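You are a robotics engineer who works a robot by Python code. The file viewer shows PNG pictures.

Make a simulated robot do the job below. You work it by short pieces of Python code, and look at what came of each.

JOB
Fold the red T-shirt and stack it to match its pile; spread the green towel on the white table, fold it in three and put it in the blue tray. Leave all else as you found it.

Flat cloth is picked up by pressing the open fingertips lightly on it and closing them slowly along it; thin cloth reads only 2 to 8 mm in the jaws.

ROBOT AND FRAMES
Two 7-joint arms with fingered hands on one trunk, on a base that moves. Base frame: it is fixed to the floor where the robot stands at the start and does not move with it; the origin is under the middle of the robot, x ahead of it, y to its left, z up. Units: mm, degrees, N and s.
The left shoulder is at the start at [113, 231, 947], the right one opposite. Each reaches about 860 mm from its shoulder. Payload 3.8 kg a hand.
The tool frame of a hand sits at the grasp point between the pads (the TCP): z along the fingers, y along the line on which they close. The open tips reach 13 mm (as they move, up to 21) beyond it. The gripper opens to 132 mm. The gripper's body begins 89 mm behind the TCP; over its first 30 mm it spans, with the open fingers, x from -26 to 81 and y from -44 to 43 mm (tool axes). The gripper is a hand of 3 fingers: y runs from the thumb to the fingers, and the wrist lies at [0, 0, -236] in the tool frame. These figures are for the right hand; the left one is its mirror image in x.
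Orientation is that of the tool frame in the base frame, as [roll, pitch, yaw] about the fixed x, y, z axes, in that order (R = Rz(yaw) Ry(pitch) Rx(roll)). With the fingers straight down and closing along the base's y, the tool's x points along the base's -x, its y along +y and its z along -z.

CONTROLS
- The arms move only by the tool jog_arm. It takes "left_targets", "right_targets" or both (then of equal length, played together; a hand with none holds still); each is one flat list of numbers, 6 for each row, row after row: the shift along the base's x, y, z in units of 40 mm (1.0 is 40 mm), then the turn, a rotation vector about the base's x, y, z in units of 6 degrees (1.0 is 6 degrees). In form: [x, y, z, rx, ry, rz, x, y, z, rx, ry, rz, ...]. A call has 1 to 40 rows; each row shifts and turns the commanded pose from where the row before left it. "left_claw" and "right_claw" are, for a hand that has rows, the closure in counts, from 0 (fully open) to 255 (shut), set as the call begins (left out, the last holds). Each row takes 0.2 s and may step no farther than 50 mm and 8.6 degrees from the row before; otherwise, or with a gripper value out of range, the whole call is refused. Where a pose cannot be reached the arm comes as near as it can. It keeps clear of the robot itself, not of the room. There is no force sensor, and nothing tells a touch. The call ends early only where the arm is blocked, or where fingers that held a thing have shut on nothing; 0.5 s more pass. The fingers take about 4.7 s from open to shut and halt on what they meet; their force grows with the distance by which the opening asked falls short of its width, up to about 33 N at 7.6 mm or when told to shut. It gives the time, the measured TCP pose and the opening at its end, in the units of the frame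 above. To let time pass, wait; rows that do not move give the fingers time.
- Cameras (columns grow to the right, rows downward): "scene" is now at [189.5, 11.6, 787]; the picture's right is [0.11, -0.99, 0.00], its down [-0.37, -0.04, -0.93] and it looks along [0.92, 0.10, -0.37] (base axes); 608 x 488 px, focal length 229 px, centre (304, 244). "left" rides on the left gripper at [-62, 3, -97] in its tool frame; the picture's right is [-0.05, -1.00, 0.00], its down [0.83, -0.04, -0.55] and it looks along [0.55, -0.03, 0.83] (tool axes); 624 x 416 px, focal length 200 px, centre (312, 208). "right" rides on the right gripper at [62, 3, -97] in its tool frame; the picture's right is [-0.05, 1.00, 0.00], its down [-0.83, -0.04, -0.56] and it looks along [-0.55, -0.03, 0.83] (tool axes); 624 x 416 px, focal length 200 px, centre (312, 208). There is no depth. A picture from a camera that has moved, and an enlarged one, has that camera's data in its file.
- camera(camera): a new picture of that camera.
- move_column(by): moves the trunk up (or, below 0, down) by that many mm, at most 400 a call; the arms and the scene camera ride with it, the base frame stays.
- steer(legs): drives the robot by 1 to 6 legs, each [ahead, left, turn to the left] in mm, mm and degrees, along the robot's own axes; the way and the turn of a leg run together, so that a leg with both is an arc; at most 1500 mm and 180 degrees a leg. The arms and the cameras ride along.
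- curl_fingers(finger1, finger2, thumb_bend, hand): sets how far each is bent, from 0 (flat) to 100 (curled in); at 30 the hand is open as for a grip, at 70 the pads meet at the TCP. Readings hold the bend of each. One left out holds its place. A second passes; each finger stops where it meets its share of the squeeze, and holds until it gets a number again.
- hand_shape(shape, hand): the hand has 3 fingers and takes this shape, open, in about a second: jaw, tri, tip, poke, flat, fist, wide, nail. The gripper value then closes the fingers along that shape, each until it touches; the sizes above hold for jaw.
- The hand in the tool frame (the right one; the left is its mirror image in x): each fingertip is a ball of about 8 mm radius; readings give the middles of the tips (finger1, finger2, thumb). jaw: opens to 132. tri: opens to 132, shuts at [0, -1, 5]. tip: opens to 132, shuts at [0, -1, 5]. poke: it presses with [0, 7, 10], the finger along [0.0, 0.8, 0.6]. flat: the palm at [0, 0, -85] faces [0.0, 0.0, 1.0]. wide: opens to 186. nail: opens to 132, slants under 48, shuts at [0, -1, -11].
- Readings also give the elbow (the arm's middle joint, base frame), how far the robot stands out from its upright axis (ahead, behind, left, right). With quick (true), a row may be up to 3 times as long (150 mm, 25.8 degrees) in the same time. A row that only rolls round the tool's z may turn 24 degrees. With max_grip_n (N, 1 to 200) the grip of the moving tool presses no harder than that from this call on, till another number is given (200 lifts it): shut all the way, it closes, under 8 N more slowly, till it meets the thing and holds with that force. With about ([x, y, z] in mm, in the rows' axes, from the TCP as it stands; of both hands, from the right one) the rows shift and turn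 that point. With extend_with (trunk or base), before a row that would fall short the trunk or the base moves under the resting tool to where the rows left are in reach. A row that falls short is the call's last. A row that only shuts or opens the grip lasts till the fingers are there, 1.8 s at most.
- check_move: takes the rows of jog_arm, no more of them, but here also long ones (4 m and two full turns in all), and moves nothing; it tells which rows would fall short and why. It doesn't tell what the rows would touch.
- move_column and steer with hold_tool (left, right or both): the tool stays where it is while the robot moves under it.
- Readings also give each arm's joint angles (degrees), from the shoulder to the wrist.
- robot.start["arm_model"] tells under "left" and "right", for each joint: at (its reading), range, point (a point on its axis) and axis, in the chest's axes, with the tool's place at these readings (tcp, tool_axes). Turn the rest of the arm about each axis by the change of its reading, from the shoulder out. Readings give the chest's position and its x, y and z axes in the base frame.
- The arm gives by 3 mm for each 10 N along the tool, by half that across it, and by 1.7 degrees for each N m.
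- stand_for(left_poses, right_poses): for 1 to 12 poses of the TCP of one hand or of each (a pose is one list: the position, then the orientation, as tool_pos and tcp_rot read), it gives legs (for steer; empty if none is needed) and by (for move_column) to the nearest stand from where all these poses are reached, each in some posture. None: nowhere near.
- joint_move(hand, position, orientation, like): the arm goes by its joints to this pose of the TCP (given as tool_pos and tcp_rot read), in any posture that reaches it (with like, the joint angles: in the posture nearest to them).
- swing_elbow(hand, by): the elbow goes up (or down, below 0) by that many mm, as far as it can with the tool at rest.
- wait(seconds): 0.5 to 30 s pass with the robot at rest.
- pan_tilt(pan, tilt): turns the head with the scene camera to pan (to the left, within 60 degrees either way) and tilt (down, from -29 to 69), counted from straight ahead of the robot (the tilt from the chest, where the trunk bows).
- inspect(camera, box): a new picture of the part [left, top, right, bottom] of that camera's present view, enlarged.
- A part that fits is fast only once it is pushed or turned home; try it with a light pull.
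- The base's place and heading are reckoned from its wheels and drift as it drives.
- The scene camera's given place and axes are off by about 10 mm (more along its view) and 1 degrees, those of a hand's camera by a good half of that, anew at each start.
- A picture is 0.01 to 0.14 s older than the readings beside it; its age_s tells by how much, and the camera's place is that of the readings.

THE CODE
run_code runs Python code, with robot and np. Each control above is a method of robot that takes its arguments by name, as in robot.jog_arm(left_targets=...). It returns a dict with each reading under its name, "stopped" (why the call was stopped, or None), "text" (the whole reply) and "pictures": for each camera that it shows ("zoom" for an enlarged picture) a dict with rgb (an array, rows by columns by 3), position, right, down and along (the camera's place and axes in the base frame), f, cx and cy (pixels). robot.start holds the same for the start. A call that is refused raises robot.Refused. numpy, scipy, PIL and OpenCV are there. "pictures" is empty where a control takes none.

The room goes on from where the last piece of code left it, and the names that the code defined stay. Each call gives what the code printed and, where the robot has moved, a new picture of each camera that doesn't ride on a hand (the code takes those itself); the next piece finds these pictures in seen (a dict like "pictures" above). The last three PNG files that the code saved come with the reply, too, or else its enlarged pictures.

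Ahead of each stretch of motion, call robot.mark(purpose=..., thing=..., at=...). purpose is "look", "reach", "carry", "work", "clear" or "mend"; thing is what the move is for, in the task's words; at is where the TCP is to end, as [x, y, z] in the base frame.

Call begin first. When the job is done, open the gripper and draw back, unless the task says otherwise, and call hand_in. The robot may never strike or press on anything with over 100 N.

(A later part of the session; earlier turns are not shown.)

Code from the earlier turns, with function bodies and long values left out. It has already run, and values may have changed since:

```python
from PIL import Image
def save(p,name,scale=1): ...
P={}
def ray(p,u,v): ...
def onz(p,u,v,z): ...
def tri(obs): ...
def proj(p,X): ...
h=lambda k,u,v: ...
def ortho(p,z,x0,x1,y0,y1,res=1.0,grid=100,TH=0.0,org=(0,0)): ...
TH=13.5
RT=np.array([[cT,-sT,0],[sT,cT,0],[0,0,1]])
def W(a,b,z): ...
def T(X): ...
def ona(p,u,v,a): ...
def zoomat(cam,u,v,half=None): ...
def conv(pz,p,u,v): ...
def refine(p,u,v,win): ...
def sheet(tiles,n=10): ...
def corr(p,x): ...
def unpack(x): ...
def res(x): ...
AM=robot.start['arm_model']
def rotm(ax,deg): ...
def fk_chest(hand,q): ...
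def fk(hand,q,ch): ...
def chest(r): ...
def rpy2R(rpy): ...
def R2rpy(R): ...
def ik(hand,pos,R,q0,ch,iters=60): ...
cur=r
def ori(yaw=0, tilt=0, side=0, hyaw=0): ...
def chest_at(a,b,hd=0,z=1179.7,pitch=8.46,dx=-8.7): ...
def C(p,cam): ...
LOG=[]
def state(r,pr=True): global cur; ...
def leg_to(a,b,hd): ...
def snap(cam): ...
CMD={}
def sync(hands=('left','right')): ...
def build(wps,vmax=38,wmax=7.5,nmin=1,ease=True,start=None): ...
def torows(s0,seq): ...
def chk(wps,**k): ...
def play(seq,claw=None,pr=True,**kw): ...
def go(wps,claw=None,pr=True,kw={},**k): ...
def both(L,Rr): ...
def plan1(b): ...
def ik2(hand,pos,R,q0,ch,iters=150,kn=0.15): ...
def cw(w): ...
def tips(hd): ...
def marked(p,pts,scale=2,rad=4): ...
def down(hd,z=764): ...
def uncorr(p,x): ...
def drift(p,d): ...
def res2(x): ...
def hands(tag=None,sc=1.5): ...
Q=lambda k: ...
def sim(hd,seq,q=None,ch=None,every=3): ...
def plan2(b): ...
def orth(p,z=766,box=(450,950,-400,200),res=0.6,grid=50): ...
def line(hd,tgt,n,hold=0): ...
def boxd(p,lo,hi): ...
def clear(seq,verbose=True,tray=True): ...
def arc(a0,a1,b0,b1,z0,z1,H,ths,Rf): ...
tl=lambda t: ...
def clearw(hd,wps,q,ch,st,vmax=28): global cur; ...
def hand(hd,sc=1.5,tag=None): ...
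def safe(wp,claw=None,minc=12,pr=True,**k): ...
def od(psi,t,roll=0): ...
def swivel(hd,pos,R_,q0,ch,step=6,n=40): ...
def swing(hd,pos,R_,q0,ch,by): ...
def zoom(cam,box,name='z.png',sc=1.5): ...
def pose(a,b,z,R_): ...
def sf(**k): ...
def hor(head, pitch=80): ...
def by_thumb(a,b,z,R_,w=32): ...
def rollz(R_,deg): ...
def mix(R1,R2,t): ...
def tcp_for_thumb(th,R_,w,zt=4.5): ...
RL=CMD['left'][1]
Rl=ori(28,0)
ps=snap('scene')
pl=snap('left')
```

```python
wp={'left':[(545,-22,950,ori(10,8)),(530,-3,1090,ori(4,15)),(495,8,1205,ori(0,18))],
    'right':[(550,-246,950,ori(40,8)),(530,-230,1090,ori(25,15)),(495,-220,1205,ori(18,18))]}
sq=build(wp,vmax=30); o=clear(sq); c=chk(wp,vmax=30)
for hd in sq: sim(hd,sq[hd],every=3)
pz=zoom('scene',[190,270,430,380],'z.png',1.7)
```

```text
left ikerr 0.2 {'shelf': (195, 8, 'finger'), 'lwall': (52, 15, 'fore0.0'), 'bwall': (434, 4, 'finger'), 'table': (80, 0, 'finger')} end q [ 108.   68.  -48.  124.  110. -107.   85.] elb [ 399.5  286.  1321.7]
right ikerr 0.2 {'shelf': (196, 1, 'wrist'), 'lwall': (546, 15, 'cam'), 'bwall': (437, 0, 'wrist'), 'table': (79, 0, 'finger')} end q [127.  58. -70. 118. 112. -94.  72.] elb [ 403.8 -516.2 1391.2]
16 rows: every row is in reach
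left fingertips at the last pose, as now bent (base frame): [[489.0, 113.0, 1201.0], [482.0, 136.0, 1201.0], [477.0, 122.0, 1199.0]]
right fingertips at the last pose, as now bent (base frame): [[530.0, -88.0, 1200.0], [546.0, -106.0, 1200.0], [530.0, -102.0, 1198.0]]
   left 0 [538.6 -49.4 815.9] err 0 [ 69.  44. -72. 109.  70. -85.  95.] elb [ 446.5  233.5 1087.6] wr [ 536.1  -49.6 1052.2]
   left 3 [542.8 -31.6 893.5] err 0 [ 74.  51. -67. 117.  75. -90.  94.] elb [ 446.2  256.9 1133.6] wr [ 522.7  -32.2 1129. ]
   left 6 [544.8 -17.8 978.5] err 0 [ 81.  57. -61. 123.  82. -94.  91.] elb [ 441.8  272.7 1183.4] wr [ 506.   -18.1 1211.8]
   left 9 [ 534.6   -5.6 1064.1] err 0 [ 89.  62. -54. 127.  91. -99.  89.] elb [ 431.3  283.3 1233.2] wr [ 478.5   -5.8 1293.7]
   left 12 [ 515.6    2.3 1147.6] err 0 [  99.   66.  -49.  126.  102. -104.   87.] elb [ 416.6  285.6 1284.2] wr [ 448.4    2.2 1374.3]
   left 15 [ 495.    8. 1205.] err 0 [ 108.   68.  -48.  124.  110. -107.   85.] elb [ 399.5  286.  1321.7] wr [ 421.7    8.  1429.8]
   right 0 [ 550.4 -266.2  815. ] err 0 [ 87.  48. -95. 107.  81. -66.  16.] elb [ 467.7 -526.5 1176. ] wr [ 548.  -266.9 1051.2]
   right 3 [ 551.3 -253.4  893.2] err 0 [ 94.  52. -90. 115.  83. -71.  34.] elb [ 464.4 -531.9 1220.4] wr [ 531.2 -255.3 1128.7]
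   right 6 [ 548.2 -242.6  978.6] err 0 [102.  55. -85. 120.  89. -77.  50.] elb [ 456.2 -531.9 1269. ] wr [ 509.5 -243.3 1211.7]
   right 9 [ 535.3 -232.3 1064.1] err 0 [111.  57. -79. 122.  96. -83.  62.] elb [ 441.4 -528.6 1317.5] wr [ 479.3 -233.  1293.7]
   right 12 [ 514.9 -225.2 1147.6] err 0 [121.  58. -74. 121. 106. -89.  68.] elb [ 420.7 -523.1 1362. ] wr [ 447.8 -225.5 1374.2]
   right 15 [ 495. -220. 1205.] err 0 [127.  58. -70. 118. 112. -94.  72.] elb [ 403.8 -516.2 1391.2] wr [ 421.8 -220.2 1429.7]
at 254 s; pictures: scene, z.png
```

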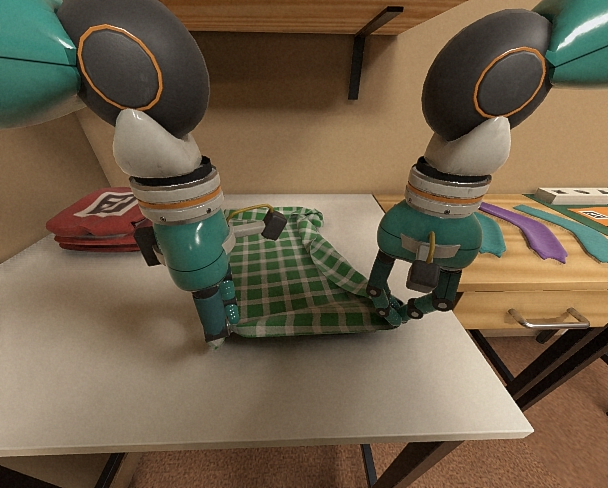

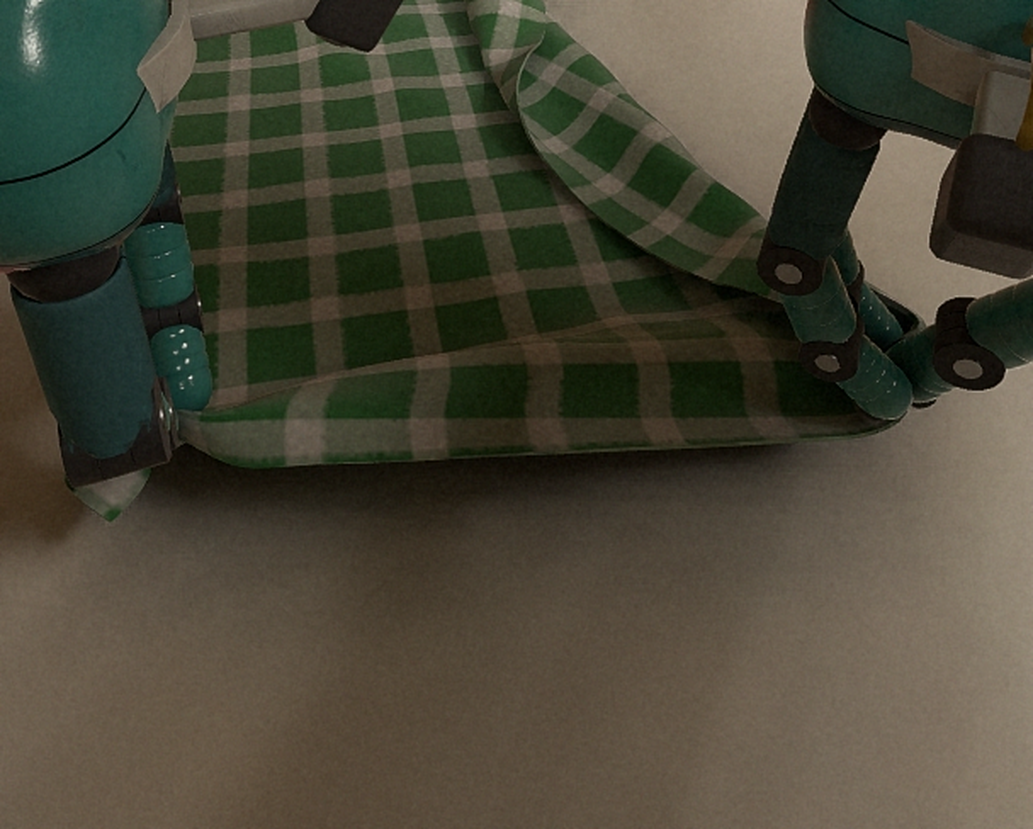

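```python
wp={'left':[(545,-28,950,ori(10,8)),(530,-6,1090,ori(4,15)),(495,5,1205,ori(0,18))],
    'right':[(550,-242,950,ori(40,8)),(530,-220,1090,ori(25,15)),(495,-209,1205,ori(18,18))]}
safe(wp,vmax=30)
ps=snap('scene'); P['s44']=ps
hands('44')
print(cur['left_fingertips'],cur['right_fingertips'])
```

```text
left ikerr 0.2 {'shelf': (195, 8, 'finger'), 'lwall': (55, 15, 'fore0.0'), 'bwall': (434, 4, 'finger'), 'table': (80, 0, 'finger')} end q [ 108.   68.  -48.  124.  110. -107.   85.] elb [ 401.7  283.4 1322.1]
right ikerr 0.2 {'shelf': (196, 1, 'wrist'), 'lwall': (535, 15, 'cam'), 'bwall': (437, 0, 'wrist'), 'table': (79, 0, 'finger')} end q [128.  56. -70. 117. 112. -94.  73.] elb [ 408.6 -505.6 1392.4]
16 rows: every row is in reach
left fingertips at the last pose, as now bent (base frame): [[490.0, 110.0, 1201.0], [483.0, 133.0, 1201.0], [478.0, 119.0, 1199.0]]
right fingertips at the last pose, as now bent (base frame): [[527.0, -77.0, 1200.0], [543.0, -95.0, 1200.0], [528.0, -91.0, 1198.0]]
t 258.0 stopped None base [179.7, -108.9, 13.4] baseT [ 149.3 -147.8] trunk [-477.0, 4.0] out [390.0, 280.0, 500.0, 420.0]
  left [ 495.7    4.2 1204.4] z [ 0.3   0.   -0.95] y [0.95 0.   0.3 ] w 0.0 q [ 114.   70.  -56.  124.  112. -102.   83.] elb [ 386.9  287.6 1342.1]
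  right [ 495.8 -209.7 1203.8] z [ 0.31 -0.   -0.95] y [0.9  0.31 0.29] w 0.0 q [128.  56. -70. 117. 112. -94.  72.] elb [ 409.2 -506.5 1392.1]
  err {'left': (array([ 0.7, -0.8, -0.6]), 0.5), 'right': (array([ 0.8, -0.7, -1.2]), 0.1)}
  NOTE ["left joints allow a turn about the tool's z of: [260.0, -90.0]", "right joints allow a turn about the tool's z of: [120.0, -250.0]"]
[[-11.4, 5.2, 5.1], [11.4, 2.8, 4.3], [-0.1, -5.5, 4.1]] [[11.9, 0.3, 3.8], [-12.4, 5.2, 6.7], [-0.2, -6.1, 4.6]]
at 258 s; pictures: scene, h.png
```

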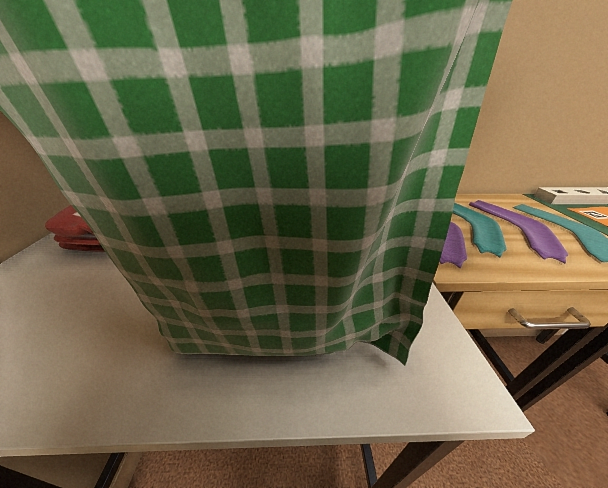

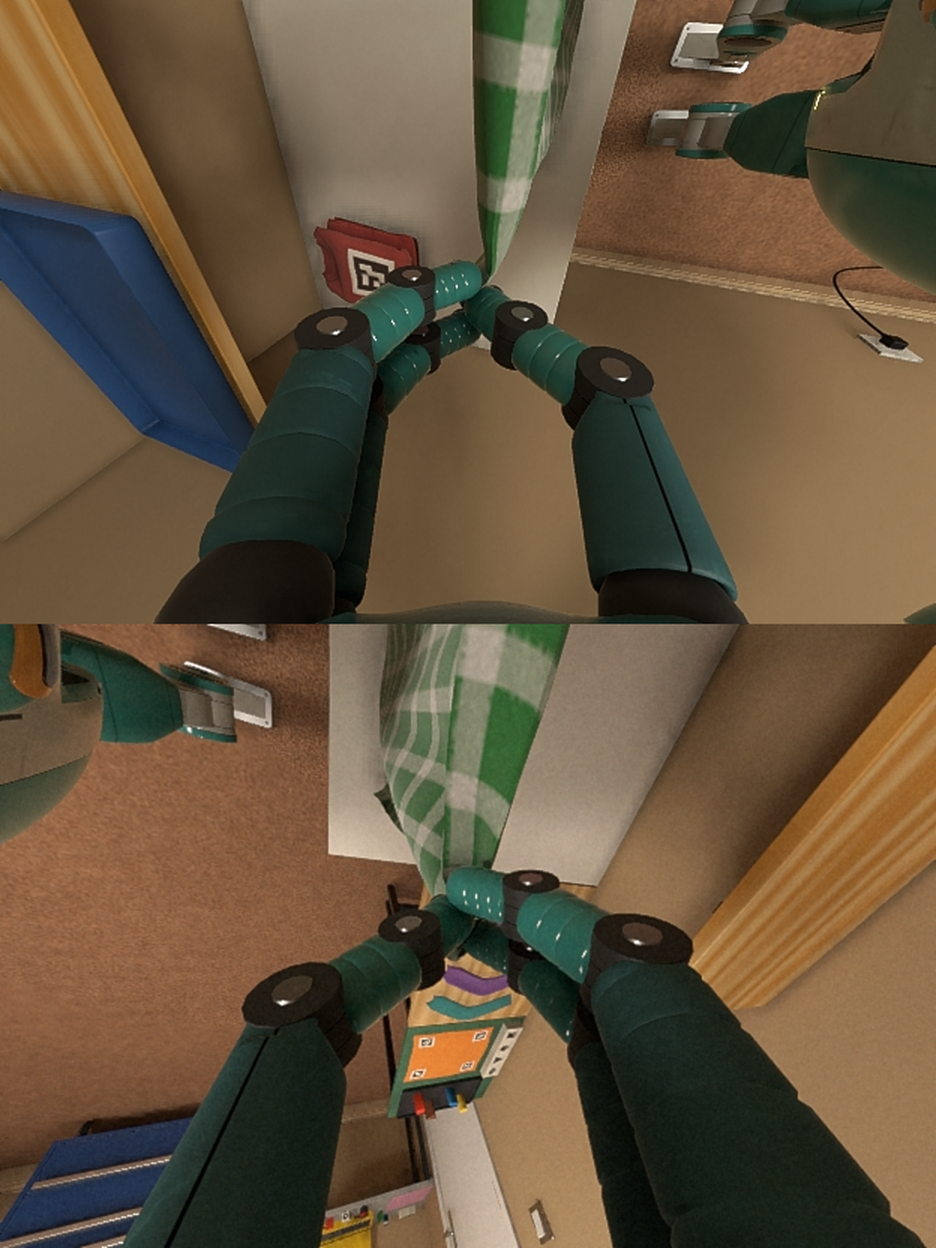

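```python
pz=zoom('scene',[120,240,460,400],'z.png',1.9)
pr_=P['r44']
x,e=tri([(P['s44'],405,365),(pr_,374/1.5,(795-624)/1.5)]); print(T(x),e)
for u,v in ((176,352),(260,357),(330,353),(365,341),(405,365)):
    print(u,v,T(ona(P['s44'],u,v,490)))
```

```text
[ 498.3 -267.9  775. ] [1.3, 1.3]
176 352 [490.  -23.9 825.7]
260 357 [ 490.  -104.2  813.9]
330 353 [ 490.  -175.   818.9]
365 341 [ 490.  -207.3  838.8]
405 365 [ 490.  -258.6  792.5]
at 259 s; pictures: z.png
```

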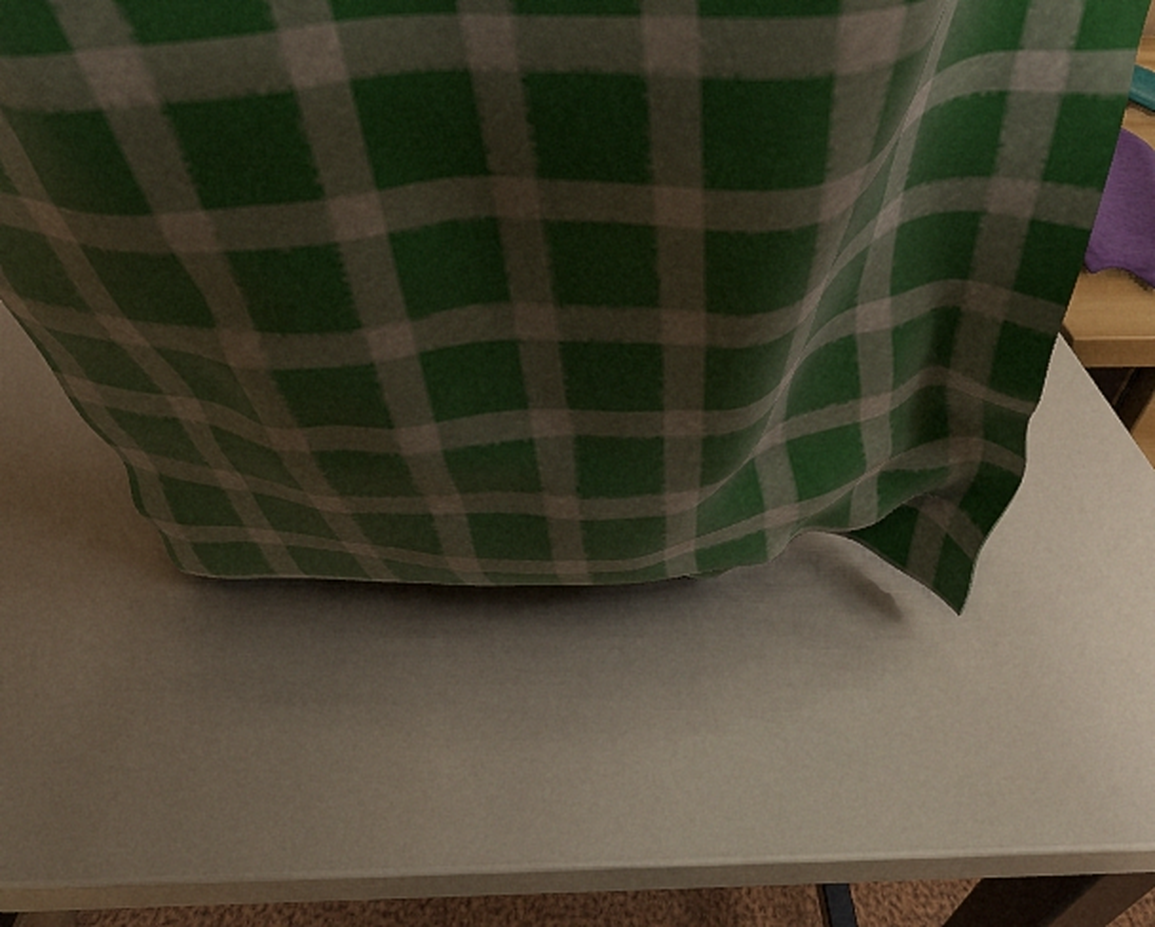

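```python
print(T(pz['position']),RT.T@np.array(pz['along']),pz['f'])
def depthpt(p,u1,u2,L,sc=1.9):
    o,d1=ray(p,u1[0]/sc,u1[1]/sc); o,d2=ray(p,u2[0]/sc,u2[1]/sc)
    al=np.array(p['along']); d1=d1/(d1@al); d2=d2/(d2@al)
    t=L/np.linalg.norm(d1-d2); return T(o+t*d1),T(o+t*d2)
print('sil',depthpt(pz,(290,577),(570,585),3*32.6))
print('s2 ',depthpt(pz,(260,535),(567,565),3*32.6))
print('s3 ',depthpt(pz,(225,478),(560,505),3*32.6))
print('s4 ',depthpt(pz,(185,408),(550,425),3*32.6))
print('s5 ',depthpt(pz,(245,350),(535,322),2*32.6))
print('s6 ',depthpt(pz,(190,228),(520,200),2*32.6))
print('s7 ',depthpt(pz,(115,80),(490,40),2*32.6))
for u in ((185,574),(290,580),(570,586),(690,578),(960,613),(895,608)):
    print(u,T(onz(pz,u[0]/1.9,u[1]/1.9,764)))
```

```text
[ 363.5 -142.7 1040.7] [ 0.82 -0.03 -0.57] 409.3
sil (array([515.6, -32.6, 778. ]), array([ 511.5, -130.3,  776.9]))
s2  (array([509.4, -33.3, 813. ]), array([ 501.5, -130.5,  806.3]))
s3  (array([507.2, -32.2, 845.2]), array([ 500.2, -129.6,  839.9]))
s4  (array([506.6, -30.4, 876.2]), array([ 501.5, -128.1,  873.6]))
s5  (array([490.2, -62.3, 913.9]), array([ 492.1, -127.2,  919.8]))
s6  (array([488.9, -61.3, 948.8]), array([ 490.4, -126.3,  954.1]))
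s7  (array([488.5, -58.4, 980.9]), array([ 490.8, -123.2,  987.3]))
(185, 574) [525.6  12.1 764. ]
(290, 580) [522.6 -27.1 764. ]
(570, 586) [ 518.3 -129.7  764. ]
(690, 578) [ 520.5 -173.9  764. ]
(960, 613) [ 505.8 -269.3  764. ]
(895, 608) [ 508.  -246.5  764. ]
at 259 s; pictures: none, as the robot has not moved
```

```python
seen_=set()
for r in LOG:
    x,y,h_=r['robot x, y, heading']; cp,cR=chest(r); Rz=rotm([0,0,1],-h_)
    rel=Rz@(cp-np.array([x,y,0])); pitch=np.degrees(np.arcsin(-(Rz@cR)[2,0]))
    k=round(rel[2]/15)
    if k not in seen_: seen_.add(k); print(r['trunk travel left (down, up)'],rel.round(0),round(pitch,1))
print(AM['left']['range'])
for aend in (895,910):
  for tl in (45,55):
    wp={'left':[(470,10,1255,ori(0,16)),(700,10,1010,ori(0,35)),(aend,10,787,ori(0,tl))],
        'right':[(470,-204,1255,ori(18,16)),(700,-204,1010,ori(18,35,8)),(aend,-204,787,ori(18,tl,18))]}
    c=chk(wp,vmax=40)
```

```text
[-477.0, 5.0] [ -15.    2. 1180.] 8.3
[[-66.0, 170.0], [-23.0, 147.0], [-147.0, 147.0], [2.0, 144.0], [-164.0, 164.0], [-115.0, 115.0], [-172.0, 172.0]]
21 rows: every row is in reach
left fingertips at the last pose, as now bent (base frame): [[879.0, 208.0, 787.0], [872.0, 231.0, 786.0], [868.0, 218.0, 781.0]]
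right fingertips at the last pose, as now bent (base frame): [[917.0, 22.0, 786.0], [932.0, 3.0, 785.0], [918.0, 10.0, 779.0]]
21 rows: every row is in reach
left fingertips at the last pose, as now bent (base frame): [[878.0, 208.0, 788.0], [872.0, 231.0, 787.0], [869.0, 218.0, 781.0]]
right fingertips at the last pose, as now bent (base frame): [[918.0, 23.0, 786.0], [932.0, 2.0, 786.0], [920.0, 11.0, 779.0]]
21 rows: right hand would fall short: row 21 (row 21: the arm is stretched; short by 12.0 mm and 0.0 degrees; the last pose is in reach with the trunk moved by -50.0 mm; with extend_with the robot looks for a place from which the rows are in reach)
left fingertips at the last pose, as now bent (base frame): [[893.0, 212.0, 787.0], [886.0, 235.0, 785.0], [883.0, 221.0, 780.0]]
right fingertips at the last pose, as now bent (base frame): [[931.0, 26.0, 785.0], [946.0, 6.0, 784.0], [933.0, 14.0, 778.0]]
21 rows: every row is in reach
left fingertips at the last pose, as now bent (base frame): [[893.0, 212.0, 788.0], [886.0, 235.0, 786.0], [884.0, 222.0, 780.0]]
right fingertips at the last pose, as now bent (base frame): [[932.0, 26.0, 785.0], [946.0, 6.0, 786.0], [934.0, 14.0, 778.0]]
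at 259 s; pictures: scene
```

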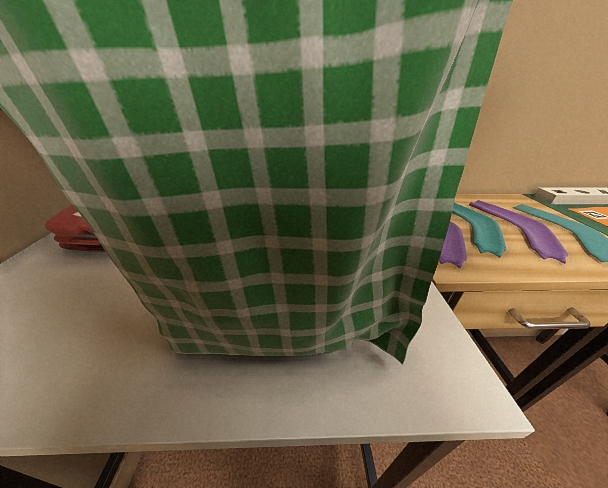

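```python
wp={'left':[(462,10,1260,ori(0,17))],'right':[(462,-204,1260,ori(18,17))]}
safe(wp,vmax=25)
ps=snap('scene'); P['s45']=ps
pz=zoom('scene',[100,260,480,440],'z.png',1.9)
hands('45',1.2)
```

```text
left ikerr 0.1 {'shelf': (269, 0, 'finger'), 'lwall': (50, 0, 'fore0.0'), 'bwall': (497, 0, 'finger'), 'table': (467, 0, 'finger')} end q [ 123.   72.  -56.  120.  121. -107.   83.] elb [ 363.9  285.6 1373.5]
right ikerr 0.1 {'shelf': (271, 0, 'finger'), 'lwall': (530, 4, 'cam'), 'bwall': (499, 0, 'finger'), 'table': (467, 0, 'finger')} end q [134.  56. -67. 112. 120. -99.  73.] elb [ 390.5 -495.7 1419.4]
5 rows: every row is in reach
left fingertips at the last pose, as now bent (base frame): [[457.0, 107.0, 1256.0], [449.0, 130.0, 1256.0], [444.0, 116.0, 1254.0]]
right fingertips at the last pose, as now bent (base frame): [[494.0, -80.0, 1255.0], [510.0, -98.0, 1255.0], [494.0, -94.0, 1253.0]]
t 260.3 stopped None base [179.6, -108.9, 13.4] baseT [ 149.2 -147.8] trunk [-477.0, 4.0] out [360.0, 280.0, 500.0, 410.0]
  left [ 463.1    9.7 1259.2] z [ 0.29 -0.   -0.96] y [ 0.96 -0.    0.29] w 0.0 q [ 125.   73.  -58.  120.  121. -105.   82.] elb [ 358.8  286.1 1378. ]
  right [ 462.6 -204.7 1259.3] z [ 0.29  0.   -0.96] y [0.91 0.31 0.28] w 0.0 q [ 134.   56.  -67.  112.  120. -100.   72.] elb [ 391.  -496.  1417.9]
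  err {'left': (array([ 1.1, -0.3, -0.8]), 0.2), 'right': (array([ 0.6, -0.7, -0.7]), 0.2)}
  NOTE ["left joints allow a turn about the tool's z of: [260.0, -100.0]", "right joints allow a turn about the tool's z of: [120.0, -250.0]"]
at 261 s; pictures: scene, z.png, h.png
```

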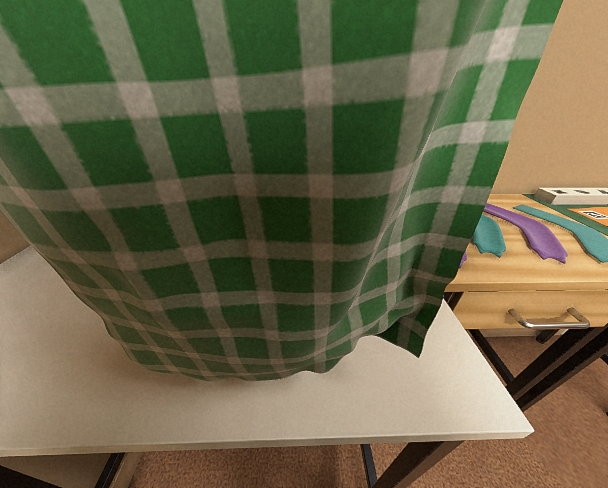

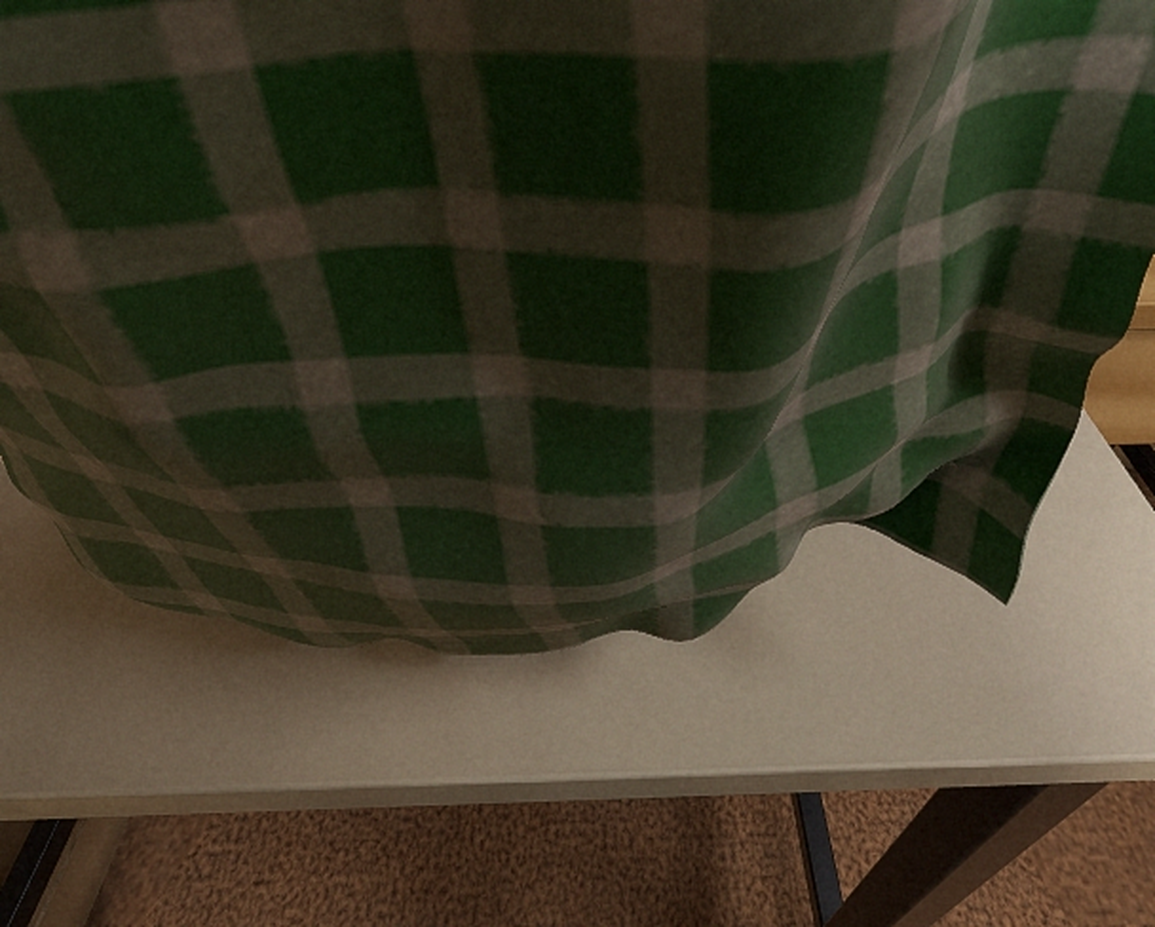

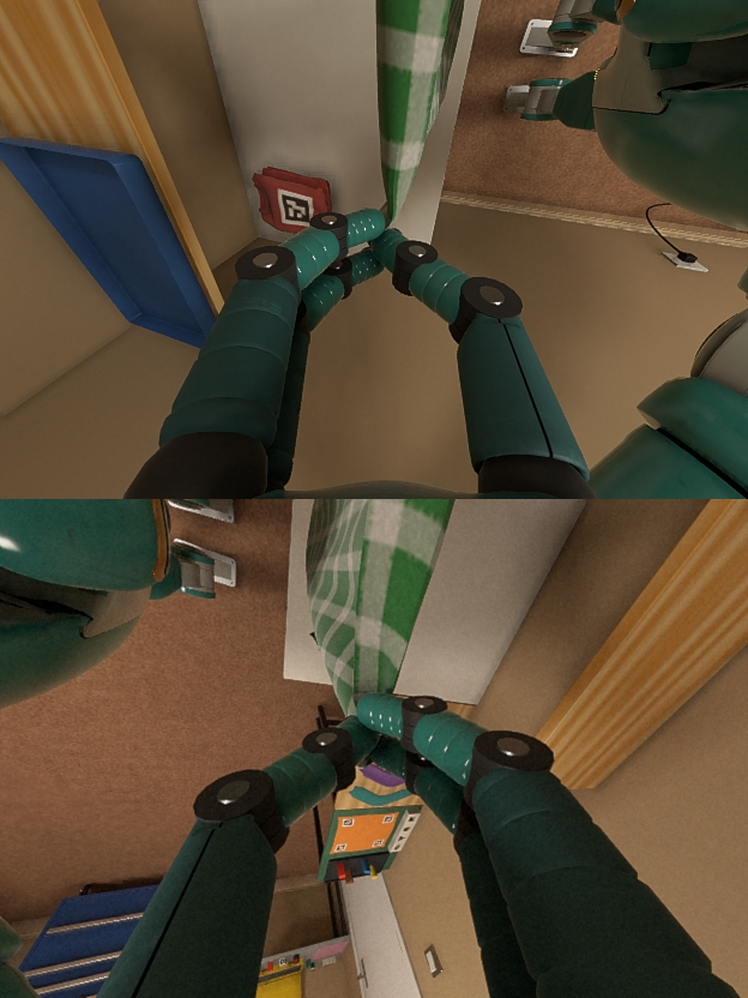

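```python
print('edge',depthpt(pz,(325,647),(565,650),3*32.6))
print('s1 ',depthpt(pz,(305,625),(545,632),3*32.6))
print('s2 ',depthpt(pz,(255,555),(527,597),2*32.6), depthpt(pz,(385,580),(527,597),32.6))
print('s2b',depthpt(pz,(385,580),(672,575),2*32.6))
print('s3 ',depthpt(pz,(365,492),(675,508),2*32.6))
print('s4 ',depthpt(pz,(323,385),(680,390),2*32.6))
print('s5 ',depthpt(pz,(272,232),(678,237),2*32.6))
for u in ((130,598),(325,647),(470,655),(565,650),(690,641),(830,522),(1008,604)):
    print(u,[T(onz(pz,u[0]/1.9,u[1]/1.9,z))[:2] for z in (790,805,820)])
```

```text
edge (array([492.4, -29.5, 723.7]), array([ 489.2, -127.3,  723.8]))
s1  (array([497.7, -21.4, 731.1]), array([ 493.6, -119.2,  729.9]))
s2  (array([451.4, -60.5, 874.3]), array([ 444.1, -124.8,  866.9])) (array([444. , -93.2, 876.3]), array([ 441. , -125.5,  873.5]))
s2b (array([443.8, -93.4, 876.9]), array([ 442.7, -158.5,  878.5]))
s3  (array([448.4, -93. , 904.4]), array([ 444.8, -158.1,  902.4]))
s4  (array([448.6, -91.9, 938.2]), array([ 446.4, -157.1,  938.2]))
s5  (array([452.6, -90. , 970.7]), array([ 450.5, -155.2,  970.8]))
(130, 598) [array([481.9,  17.4]), array([474.9,   7.8]), array([467.8,  -1.7])]
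(325, 647) [array([465.5, -53.2]), array([459.5, -58.5]), array([453.4, -63.9])]
(470, 655) [array([ 462.3, -100.2]), array([ 456.4, -102.7]), array([ 450.5, -105.3])]
(565, 650) [array([ 463.1, -130.5]), array([ 457.1, -131.2]), array([ 451.2, -132. ])]
(690, 641) [array([ 464.8, -171.1]), array([ 458.8, -169.4]), array([ 452.7, -167.8])]
(830, 522) [array([ 503.9, -228. ]), array([ 495.5, -222.9]), array([ 487.1, -217.8])]
(1008, 604) [array([ 473.9, -281. ]), array([ 467.4, -272.8]), array([ 460.8, -264.5])]
at 261 s; pictures: none, as the robot has not moved
```

```python
robot.mark(purpose='work',thing='green towel',at=W(912,10,787).tolist())
path=[(484,1218,19,0),(528,1190,23,0),(585,1145,28,3)]
wp={'left':[(a,10,z,ori(0,t)) for a,z,t,s in path],'right':[(a,-204,z,ori(18,t,s)) for a,z,t,s in path]}
safe(wp,vmax=26)
ps=snap('scene'); P['s46']=ps
pz=zoom('scene',[100,260,480,440],'z.png',1.9)
```

```text
left ikerr 0.1 {'shelf': (170, 8, 'finger'), 'lwall': (42, 5, 'fore0.0'), 'bwall': (415, 8, 'finger'), 'table': (390, 8, 'finger')} end q [106.  70. -64. 124.  89. -91.  78.] elb [ 397.4  295.6 1308.6]
right ikerr 0.2 {'shelf': (172, 8, 'finger'), 'lwall': (530, 0, 'cam'), 'bwall': (417, 8, 'finger'), 'table': (390, 8, 'finger')} end q [119.  55. -77. 117.  90. -84.  72.] elb [ 433.4 -511.3 1351. ]
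9 rows: every row is in reach
left fingertips at the last pose, as now bent (base frame): [[577.0, 136.0, 1143.0], [570.0, 159.0, 1142.0], [565.0, 145.0, 1139.0]]
right fingertips at the last pose, as now bent (base frame): [[614.0, -51.0, 1140.0], [630.0, -70.0, 1142.0], [615.0, -65.0, 1137.0]]
t 263.4 stopped None base [179.7, -108.9, 13.4] baseT [ 149.3 -147.8] trunk [-477.0, 4.0] out [470.0, 280.0, 510.0, 420.0]
  left [ 586.1    9.3 1145.5] z [ 0.47  0.   -0.88] y [ 0.88 -0.    0.47] w 0.0 q [109.  71. -68. 124.  90. -89.  78.] elb [ 394.7  295.  1317.1]
  right [ 585.7 -204.2 1144.7] z [ 0.47  0.05 -0.88] y [0.84 0.29 0.46] w 0.0 q [120.  55. -77. 117.  91. -84.  72.] elb [ 433.5 -511.2 1351.7]
  err {'left': (array([ 1.1, -0.7,  0.5]), 0.1), 'right': (array([ 0.7, -0.2, -0.3]), 0.2)}
  NOTE ["left joints allow a turn about the tool's z of: [250.0, -90.0]", "right joints allow a turn about the tool's z of: [100.0, -240.0]"]
at 264 s; pictures: scene, z.png
```

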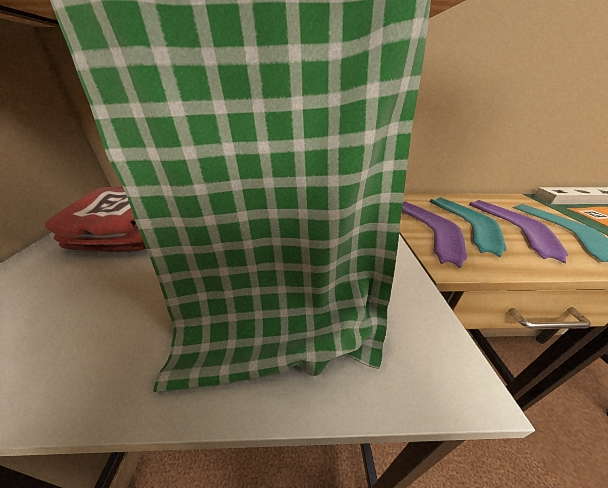

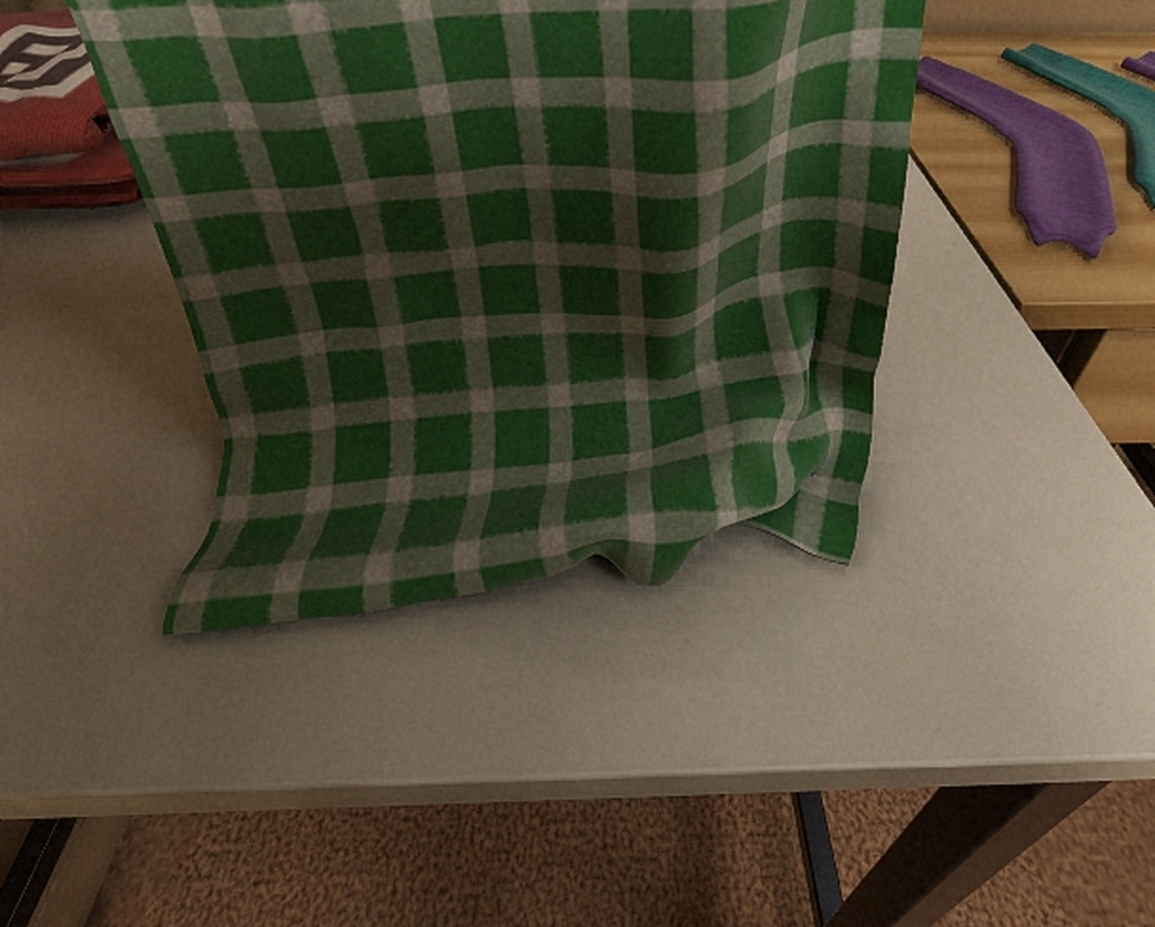

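```python
for u in ((165,634),(470,592),(650,585),(850,566)):
    print(u,T(onz(pz,u[0]/1.9,u[1]/1.9,764)))
path=[(700,1052,36,7),(800,950,45,12),(875,850,52,16),(905,808,55,18)]
wp={'left':[(a,12,z,ori(0,t)) for a,z,t,s in path],'right':[(a,-203,z,ori(18,t,s)) for a,z,t,s in path]}
safe(wp,vmax=28)
ps=snap('scene'); P['s47']=ps
orth(ps,765,box=(430,1000,-350,200),res=0.55).save('o.png')
pz=zoom('scene',[140,170,440,420],'z.png',1.9)
hands('47',1.3)
```

```text
(165, 634) [481.   14.3 764. ]
(470, 592) [493.2 -92.6 764. ]
(650, 585) [ 494.3 -160.7  764. ]
(850, 566) [ 499.9 -239.3  764. ]
left ikerr 0.1 {'shelf': (43, 7, 'finger'), 'lwall': (43, 0, 'fore0.0'), 'bwall': (126, 18, 'finger'), 'table': (22, 18, 'finger')} end q [ 74.  27. -84.  46.  23. -31.  81.] elb [ 473.9  140.5 1072.2]
right ikerr 0.1 {'shelf': (45, 7, 'finger'), 'lwall': (535, 0, 'cam'), 'bwall': (127, 18, 'finger'), 'table': (20, 18, 'finger')} end q [ 78.  16. -89.  35.  26. -21.  81.] elb [ 475.9 -374.5 1067.9]
19 rows: every row is in reach
left fingertips at the last pose, as now bent (base frame): [[888.0, 212.0, 809.0], [881.0, 235.0, 807.0], [879.0, 223.0, 801.0]]
right fingertips at the last pose, as now bent (base frame): [[927.0, 26.0, 807.0], [941.0, 6.0, 807.0], [929.0, 14.0, 800.0]]
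t 268.9 stopped None base [179.7, -108.9, 13.4] baseT [ 149.3 -147.8] trunk [-477.0, 4.0] out [780.0, 280.0, 360.0, 310.0]
  left [906.1  11.7 808.3] z [ 0.82 -0.   -0.58] y [ 0.58 -0.    0.82] w 0.0 q [ 74.  27. -84.  45.  24. -31.  80.] elb [ 473.2  137.3 1072.1]
  right [ 905.5 -204.1  807.5] z [ 0.82  0.18 -0.55] y [0.55 0.05 0.83] w 0.0 q [ 77.  16. -87.  34.  27. -20.  78.] elb [ 474.  -371.9 1066.1]
  err {'left': (array([ 1.1, -0.3,  0.3]), 0.3), 'right': (array([ 0.5, -1.1, -0.5]), 0.2)}
  NOTE ["left joints allow a turn about the tool's z of: [310.0, -280.0]", "right joints allow a turn about the tool's z of: [270.0, -310.0]"]
at 269 s; pictures: scene, o.png, z.png, h.png
```

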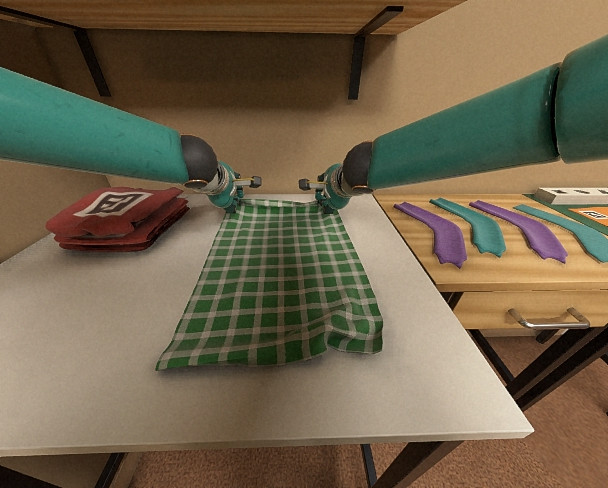

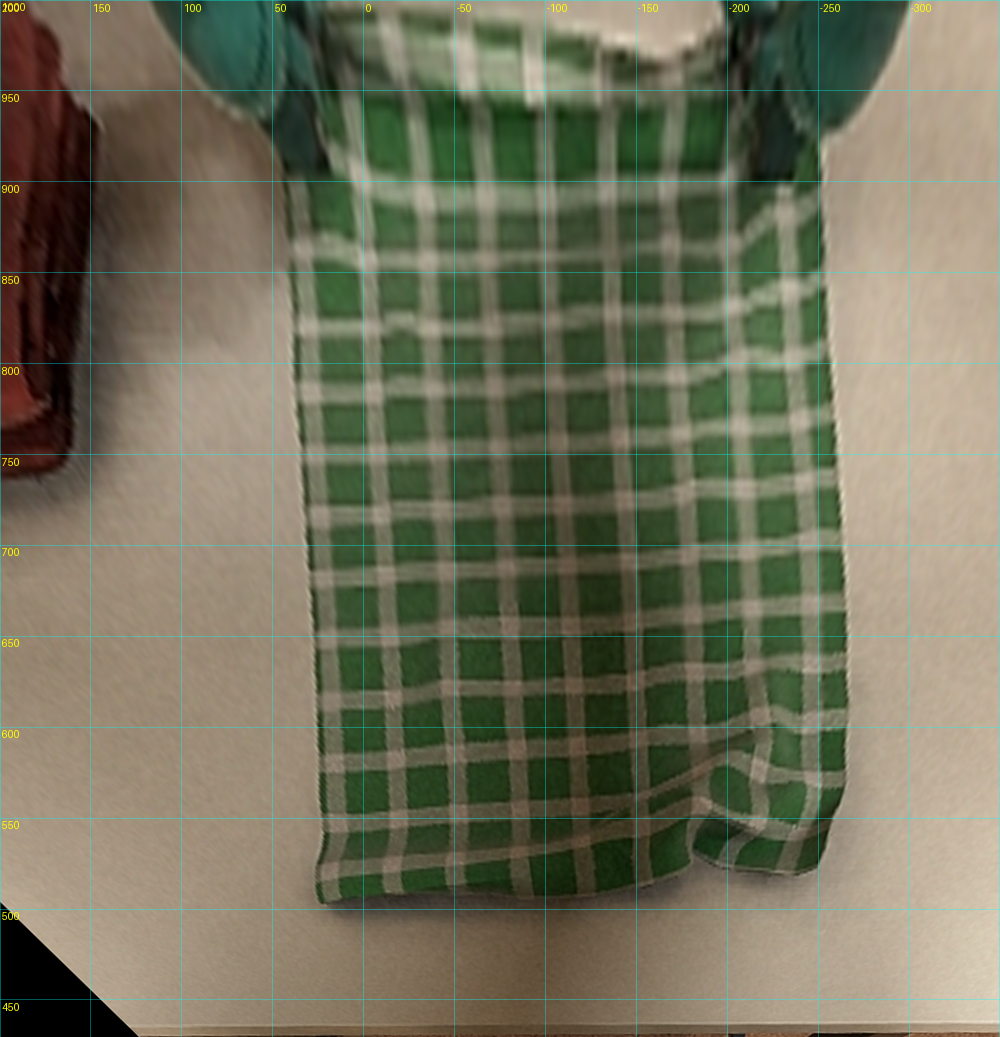

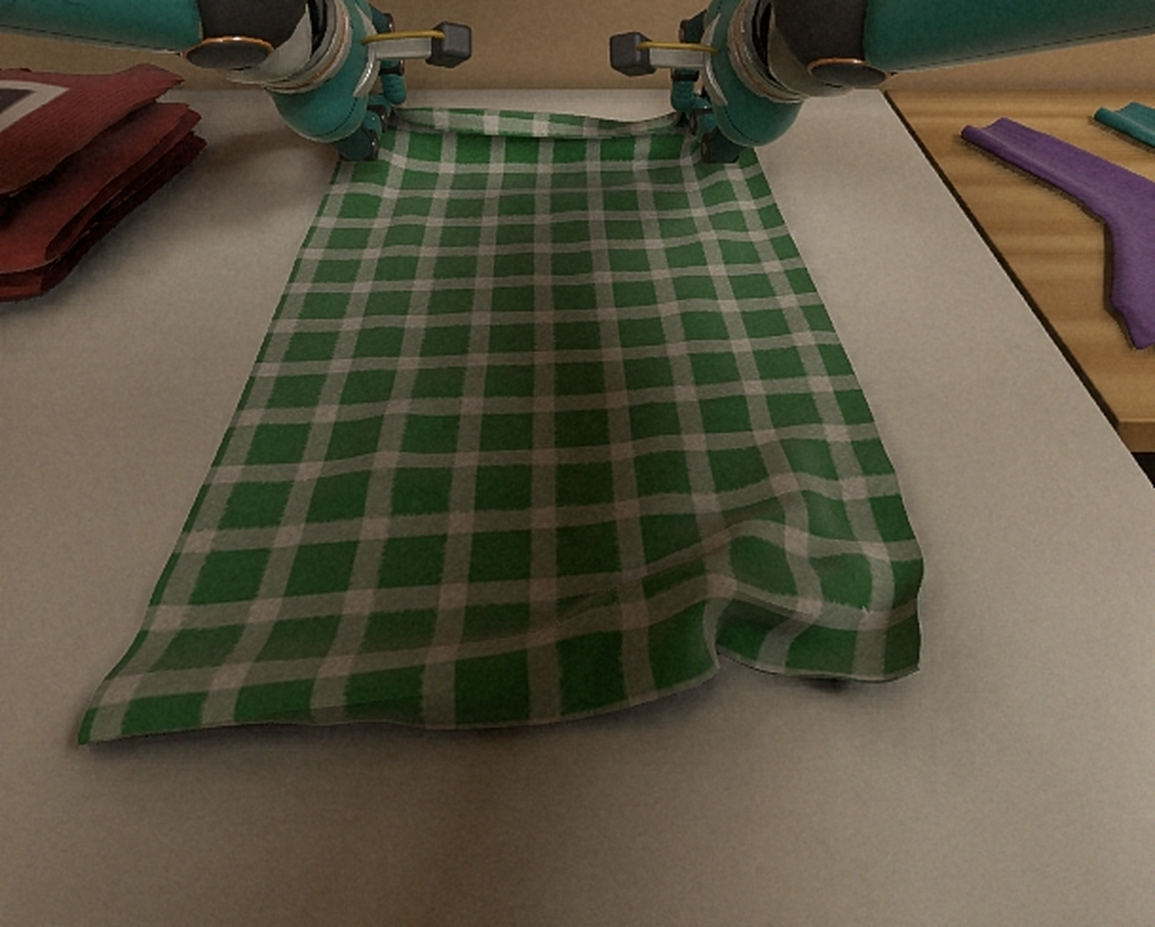

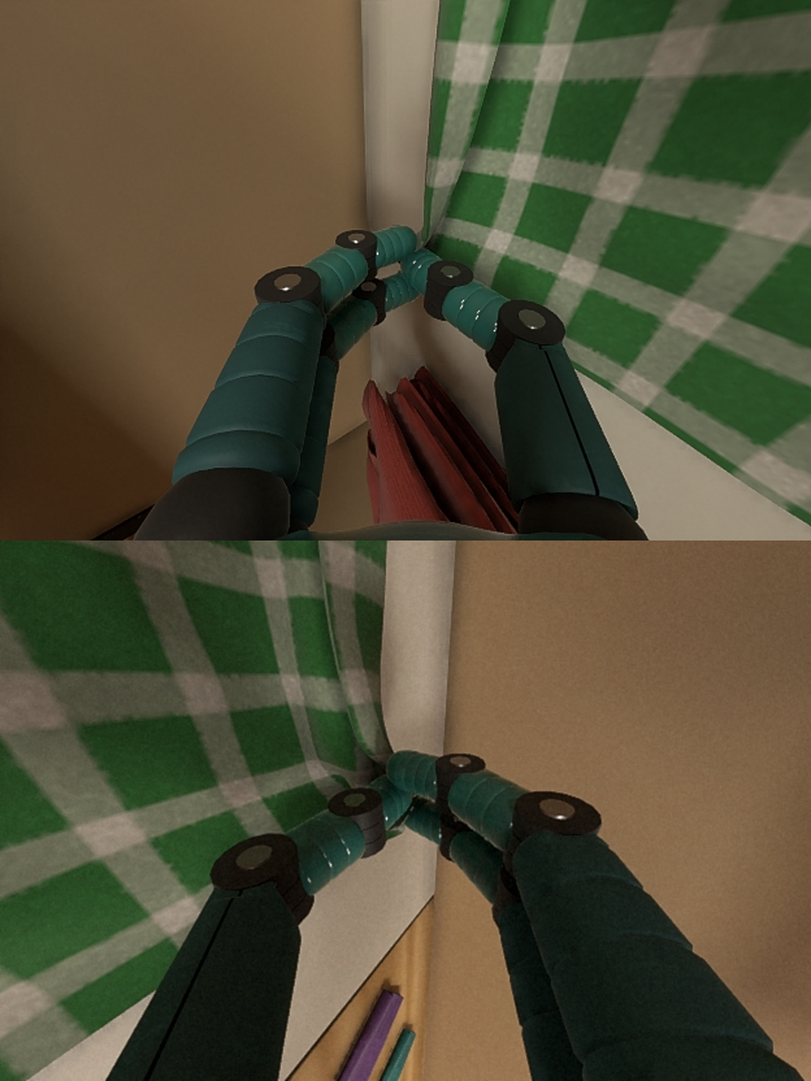

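```python
robot.mark(purpose='clear',thing='green towel',at=W(820,12,875).tolist())
play({'left':line('left',(914,12,815),4,hold=2),'right':line('right',(913,-202,815),4,hold=2)},claw={'left':cw(34),'right':cw(34)},max_grip_n=12,pr=False)
safe({'left':[(895,12,845,ori(0,52)),(820,10,875,ori(0,42))],'right':[(895,-206,845,ori(16,52,15)),(820,-212,875,ori(12,42,10))]},vmax=34)
ps=snap('scene'); P['s48']=ps
orth(ps,765,box=(430,1000,-350,200),res=0.55).save('o.png')
pz=zoom('scene',[195,180,375,270],'z.png',1.9)
hands('48',1.3)
```

```text
NOTE ["left joints allow a turn about the tool's z of: [300.0, -270.0]", "right joints allow a turn about the tool's z of: [260.0, -300.0]"]
left ikerr 0.3 {'shelf': (88, 3, 'wrist'), 'lwall': (119, 5, 'fore0.0'), 'bwall': (121, 0, 'finger'), 'table': (39, 0, 'finger')} end q [ 81.  45. -83.  81.  43. -53.  74.] elb [ 468.6  219.  1143.3]
right ikerr 0.3 {'shelf': (90, 3, 'wrist'), 'lwall': (545, 0, 'cam'), 'bwall': (122, 0, 'finger'), 'table': (37, 0, 'finger')} end q [ 86.  36. -89.  76.  46. -47.  73.] elb [ 487.8 -464.2 1148.7]
6 rows: every row is in reach
left fingertips at the last pose, as now bent (base frame): [[820.0, 194.0, 888.0], [815.0, 217.0, 888.0], [780.0, 197.0, 855.0]]
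right fingertips at the last pose, as now bent (base frame): [[864.0, 3.0, 888.0], [873.0, -19.0, 887.0], [832.0, -22.0, 853.0]]
t 271.9 stopped None base [179.7, -108.9, 13.4] baseT [ 149.3 -147.8] trunk [-477.0, 4.0] out [710.0, 280.0, 440.0, 390.0]
  left [821.2   9.  874.6] z [ 0.67  0.   -0.74] y [ 0.74 -0.    0.67] w 34.5 q [ 81.  44. -84.  80.  43. -52.  74.] elb [ 469.6  216.4 1144.1]
  right [ 820.6 -213.3  874.8] z [ 0.67  0.13 -0.73] y [0.73 0.09 0.68] w 35.7 q [ 87.  36. -90.  75.  47. -46.  74.] elb [ 488.3 -462.9 1154.1]
  err {'left': (array([ 1.2, -1. , -0.4]), 0.1), 'right': (array([ 0.6, -1.3, -0.2]), 0.3)}
  NOTE ["left joints allow a turn about the tool's z of: [290.0, -180.0]", "right joints allow a turn about the tool's z of: [180.0, -300.0]"]
at 272 s; pictures: scene, o.png, z.png, h.png
```

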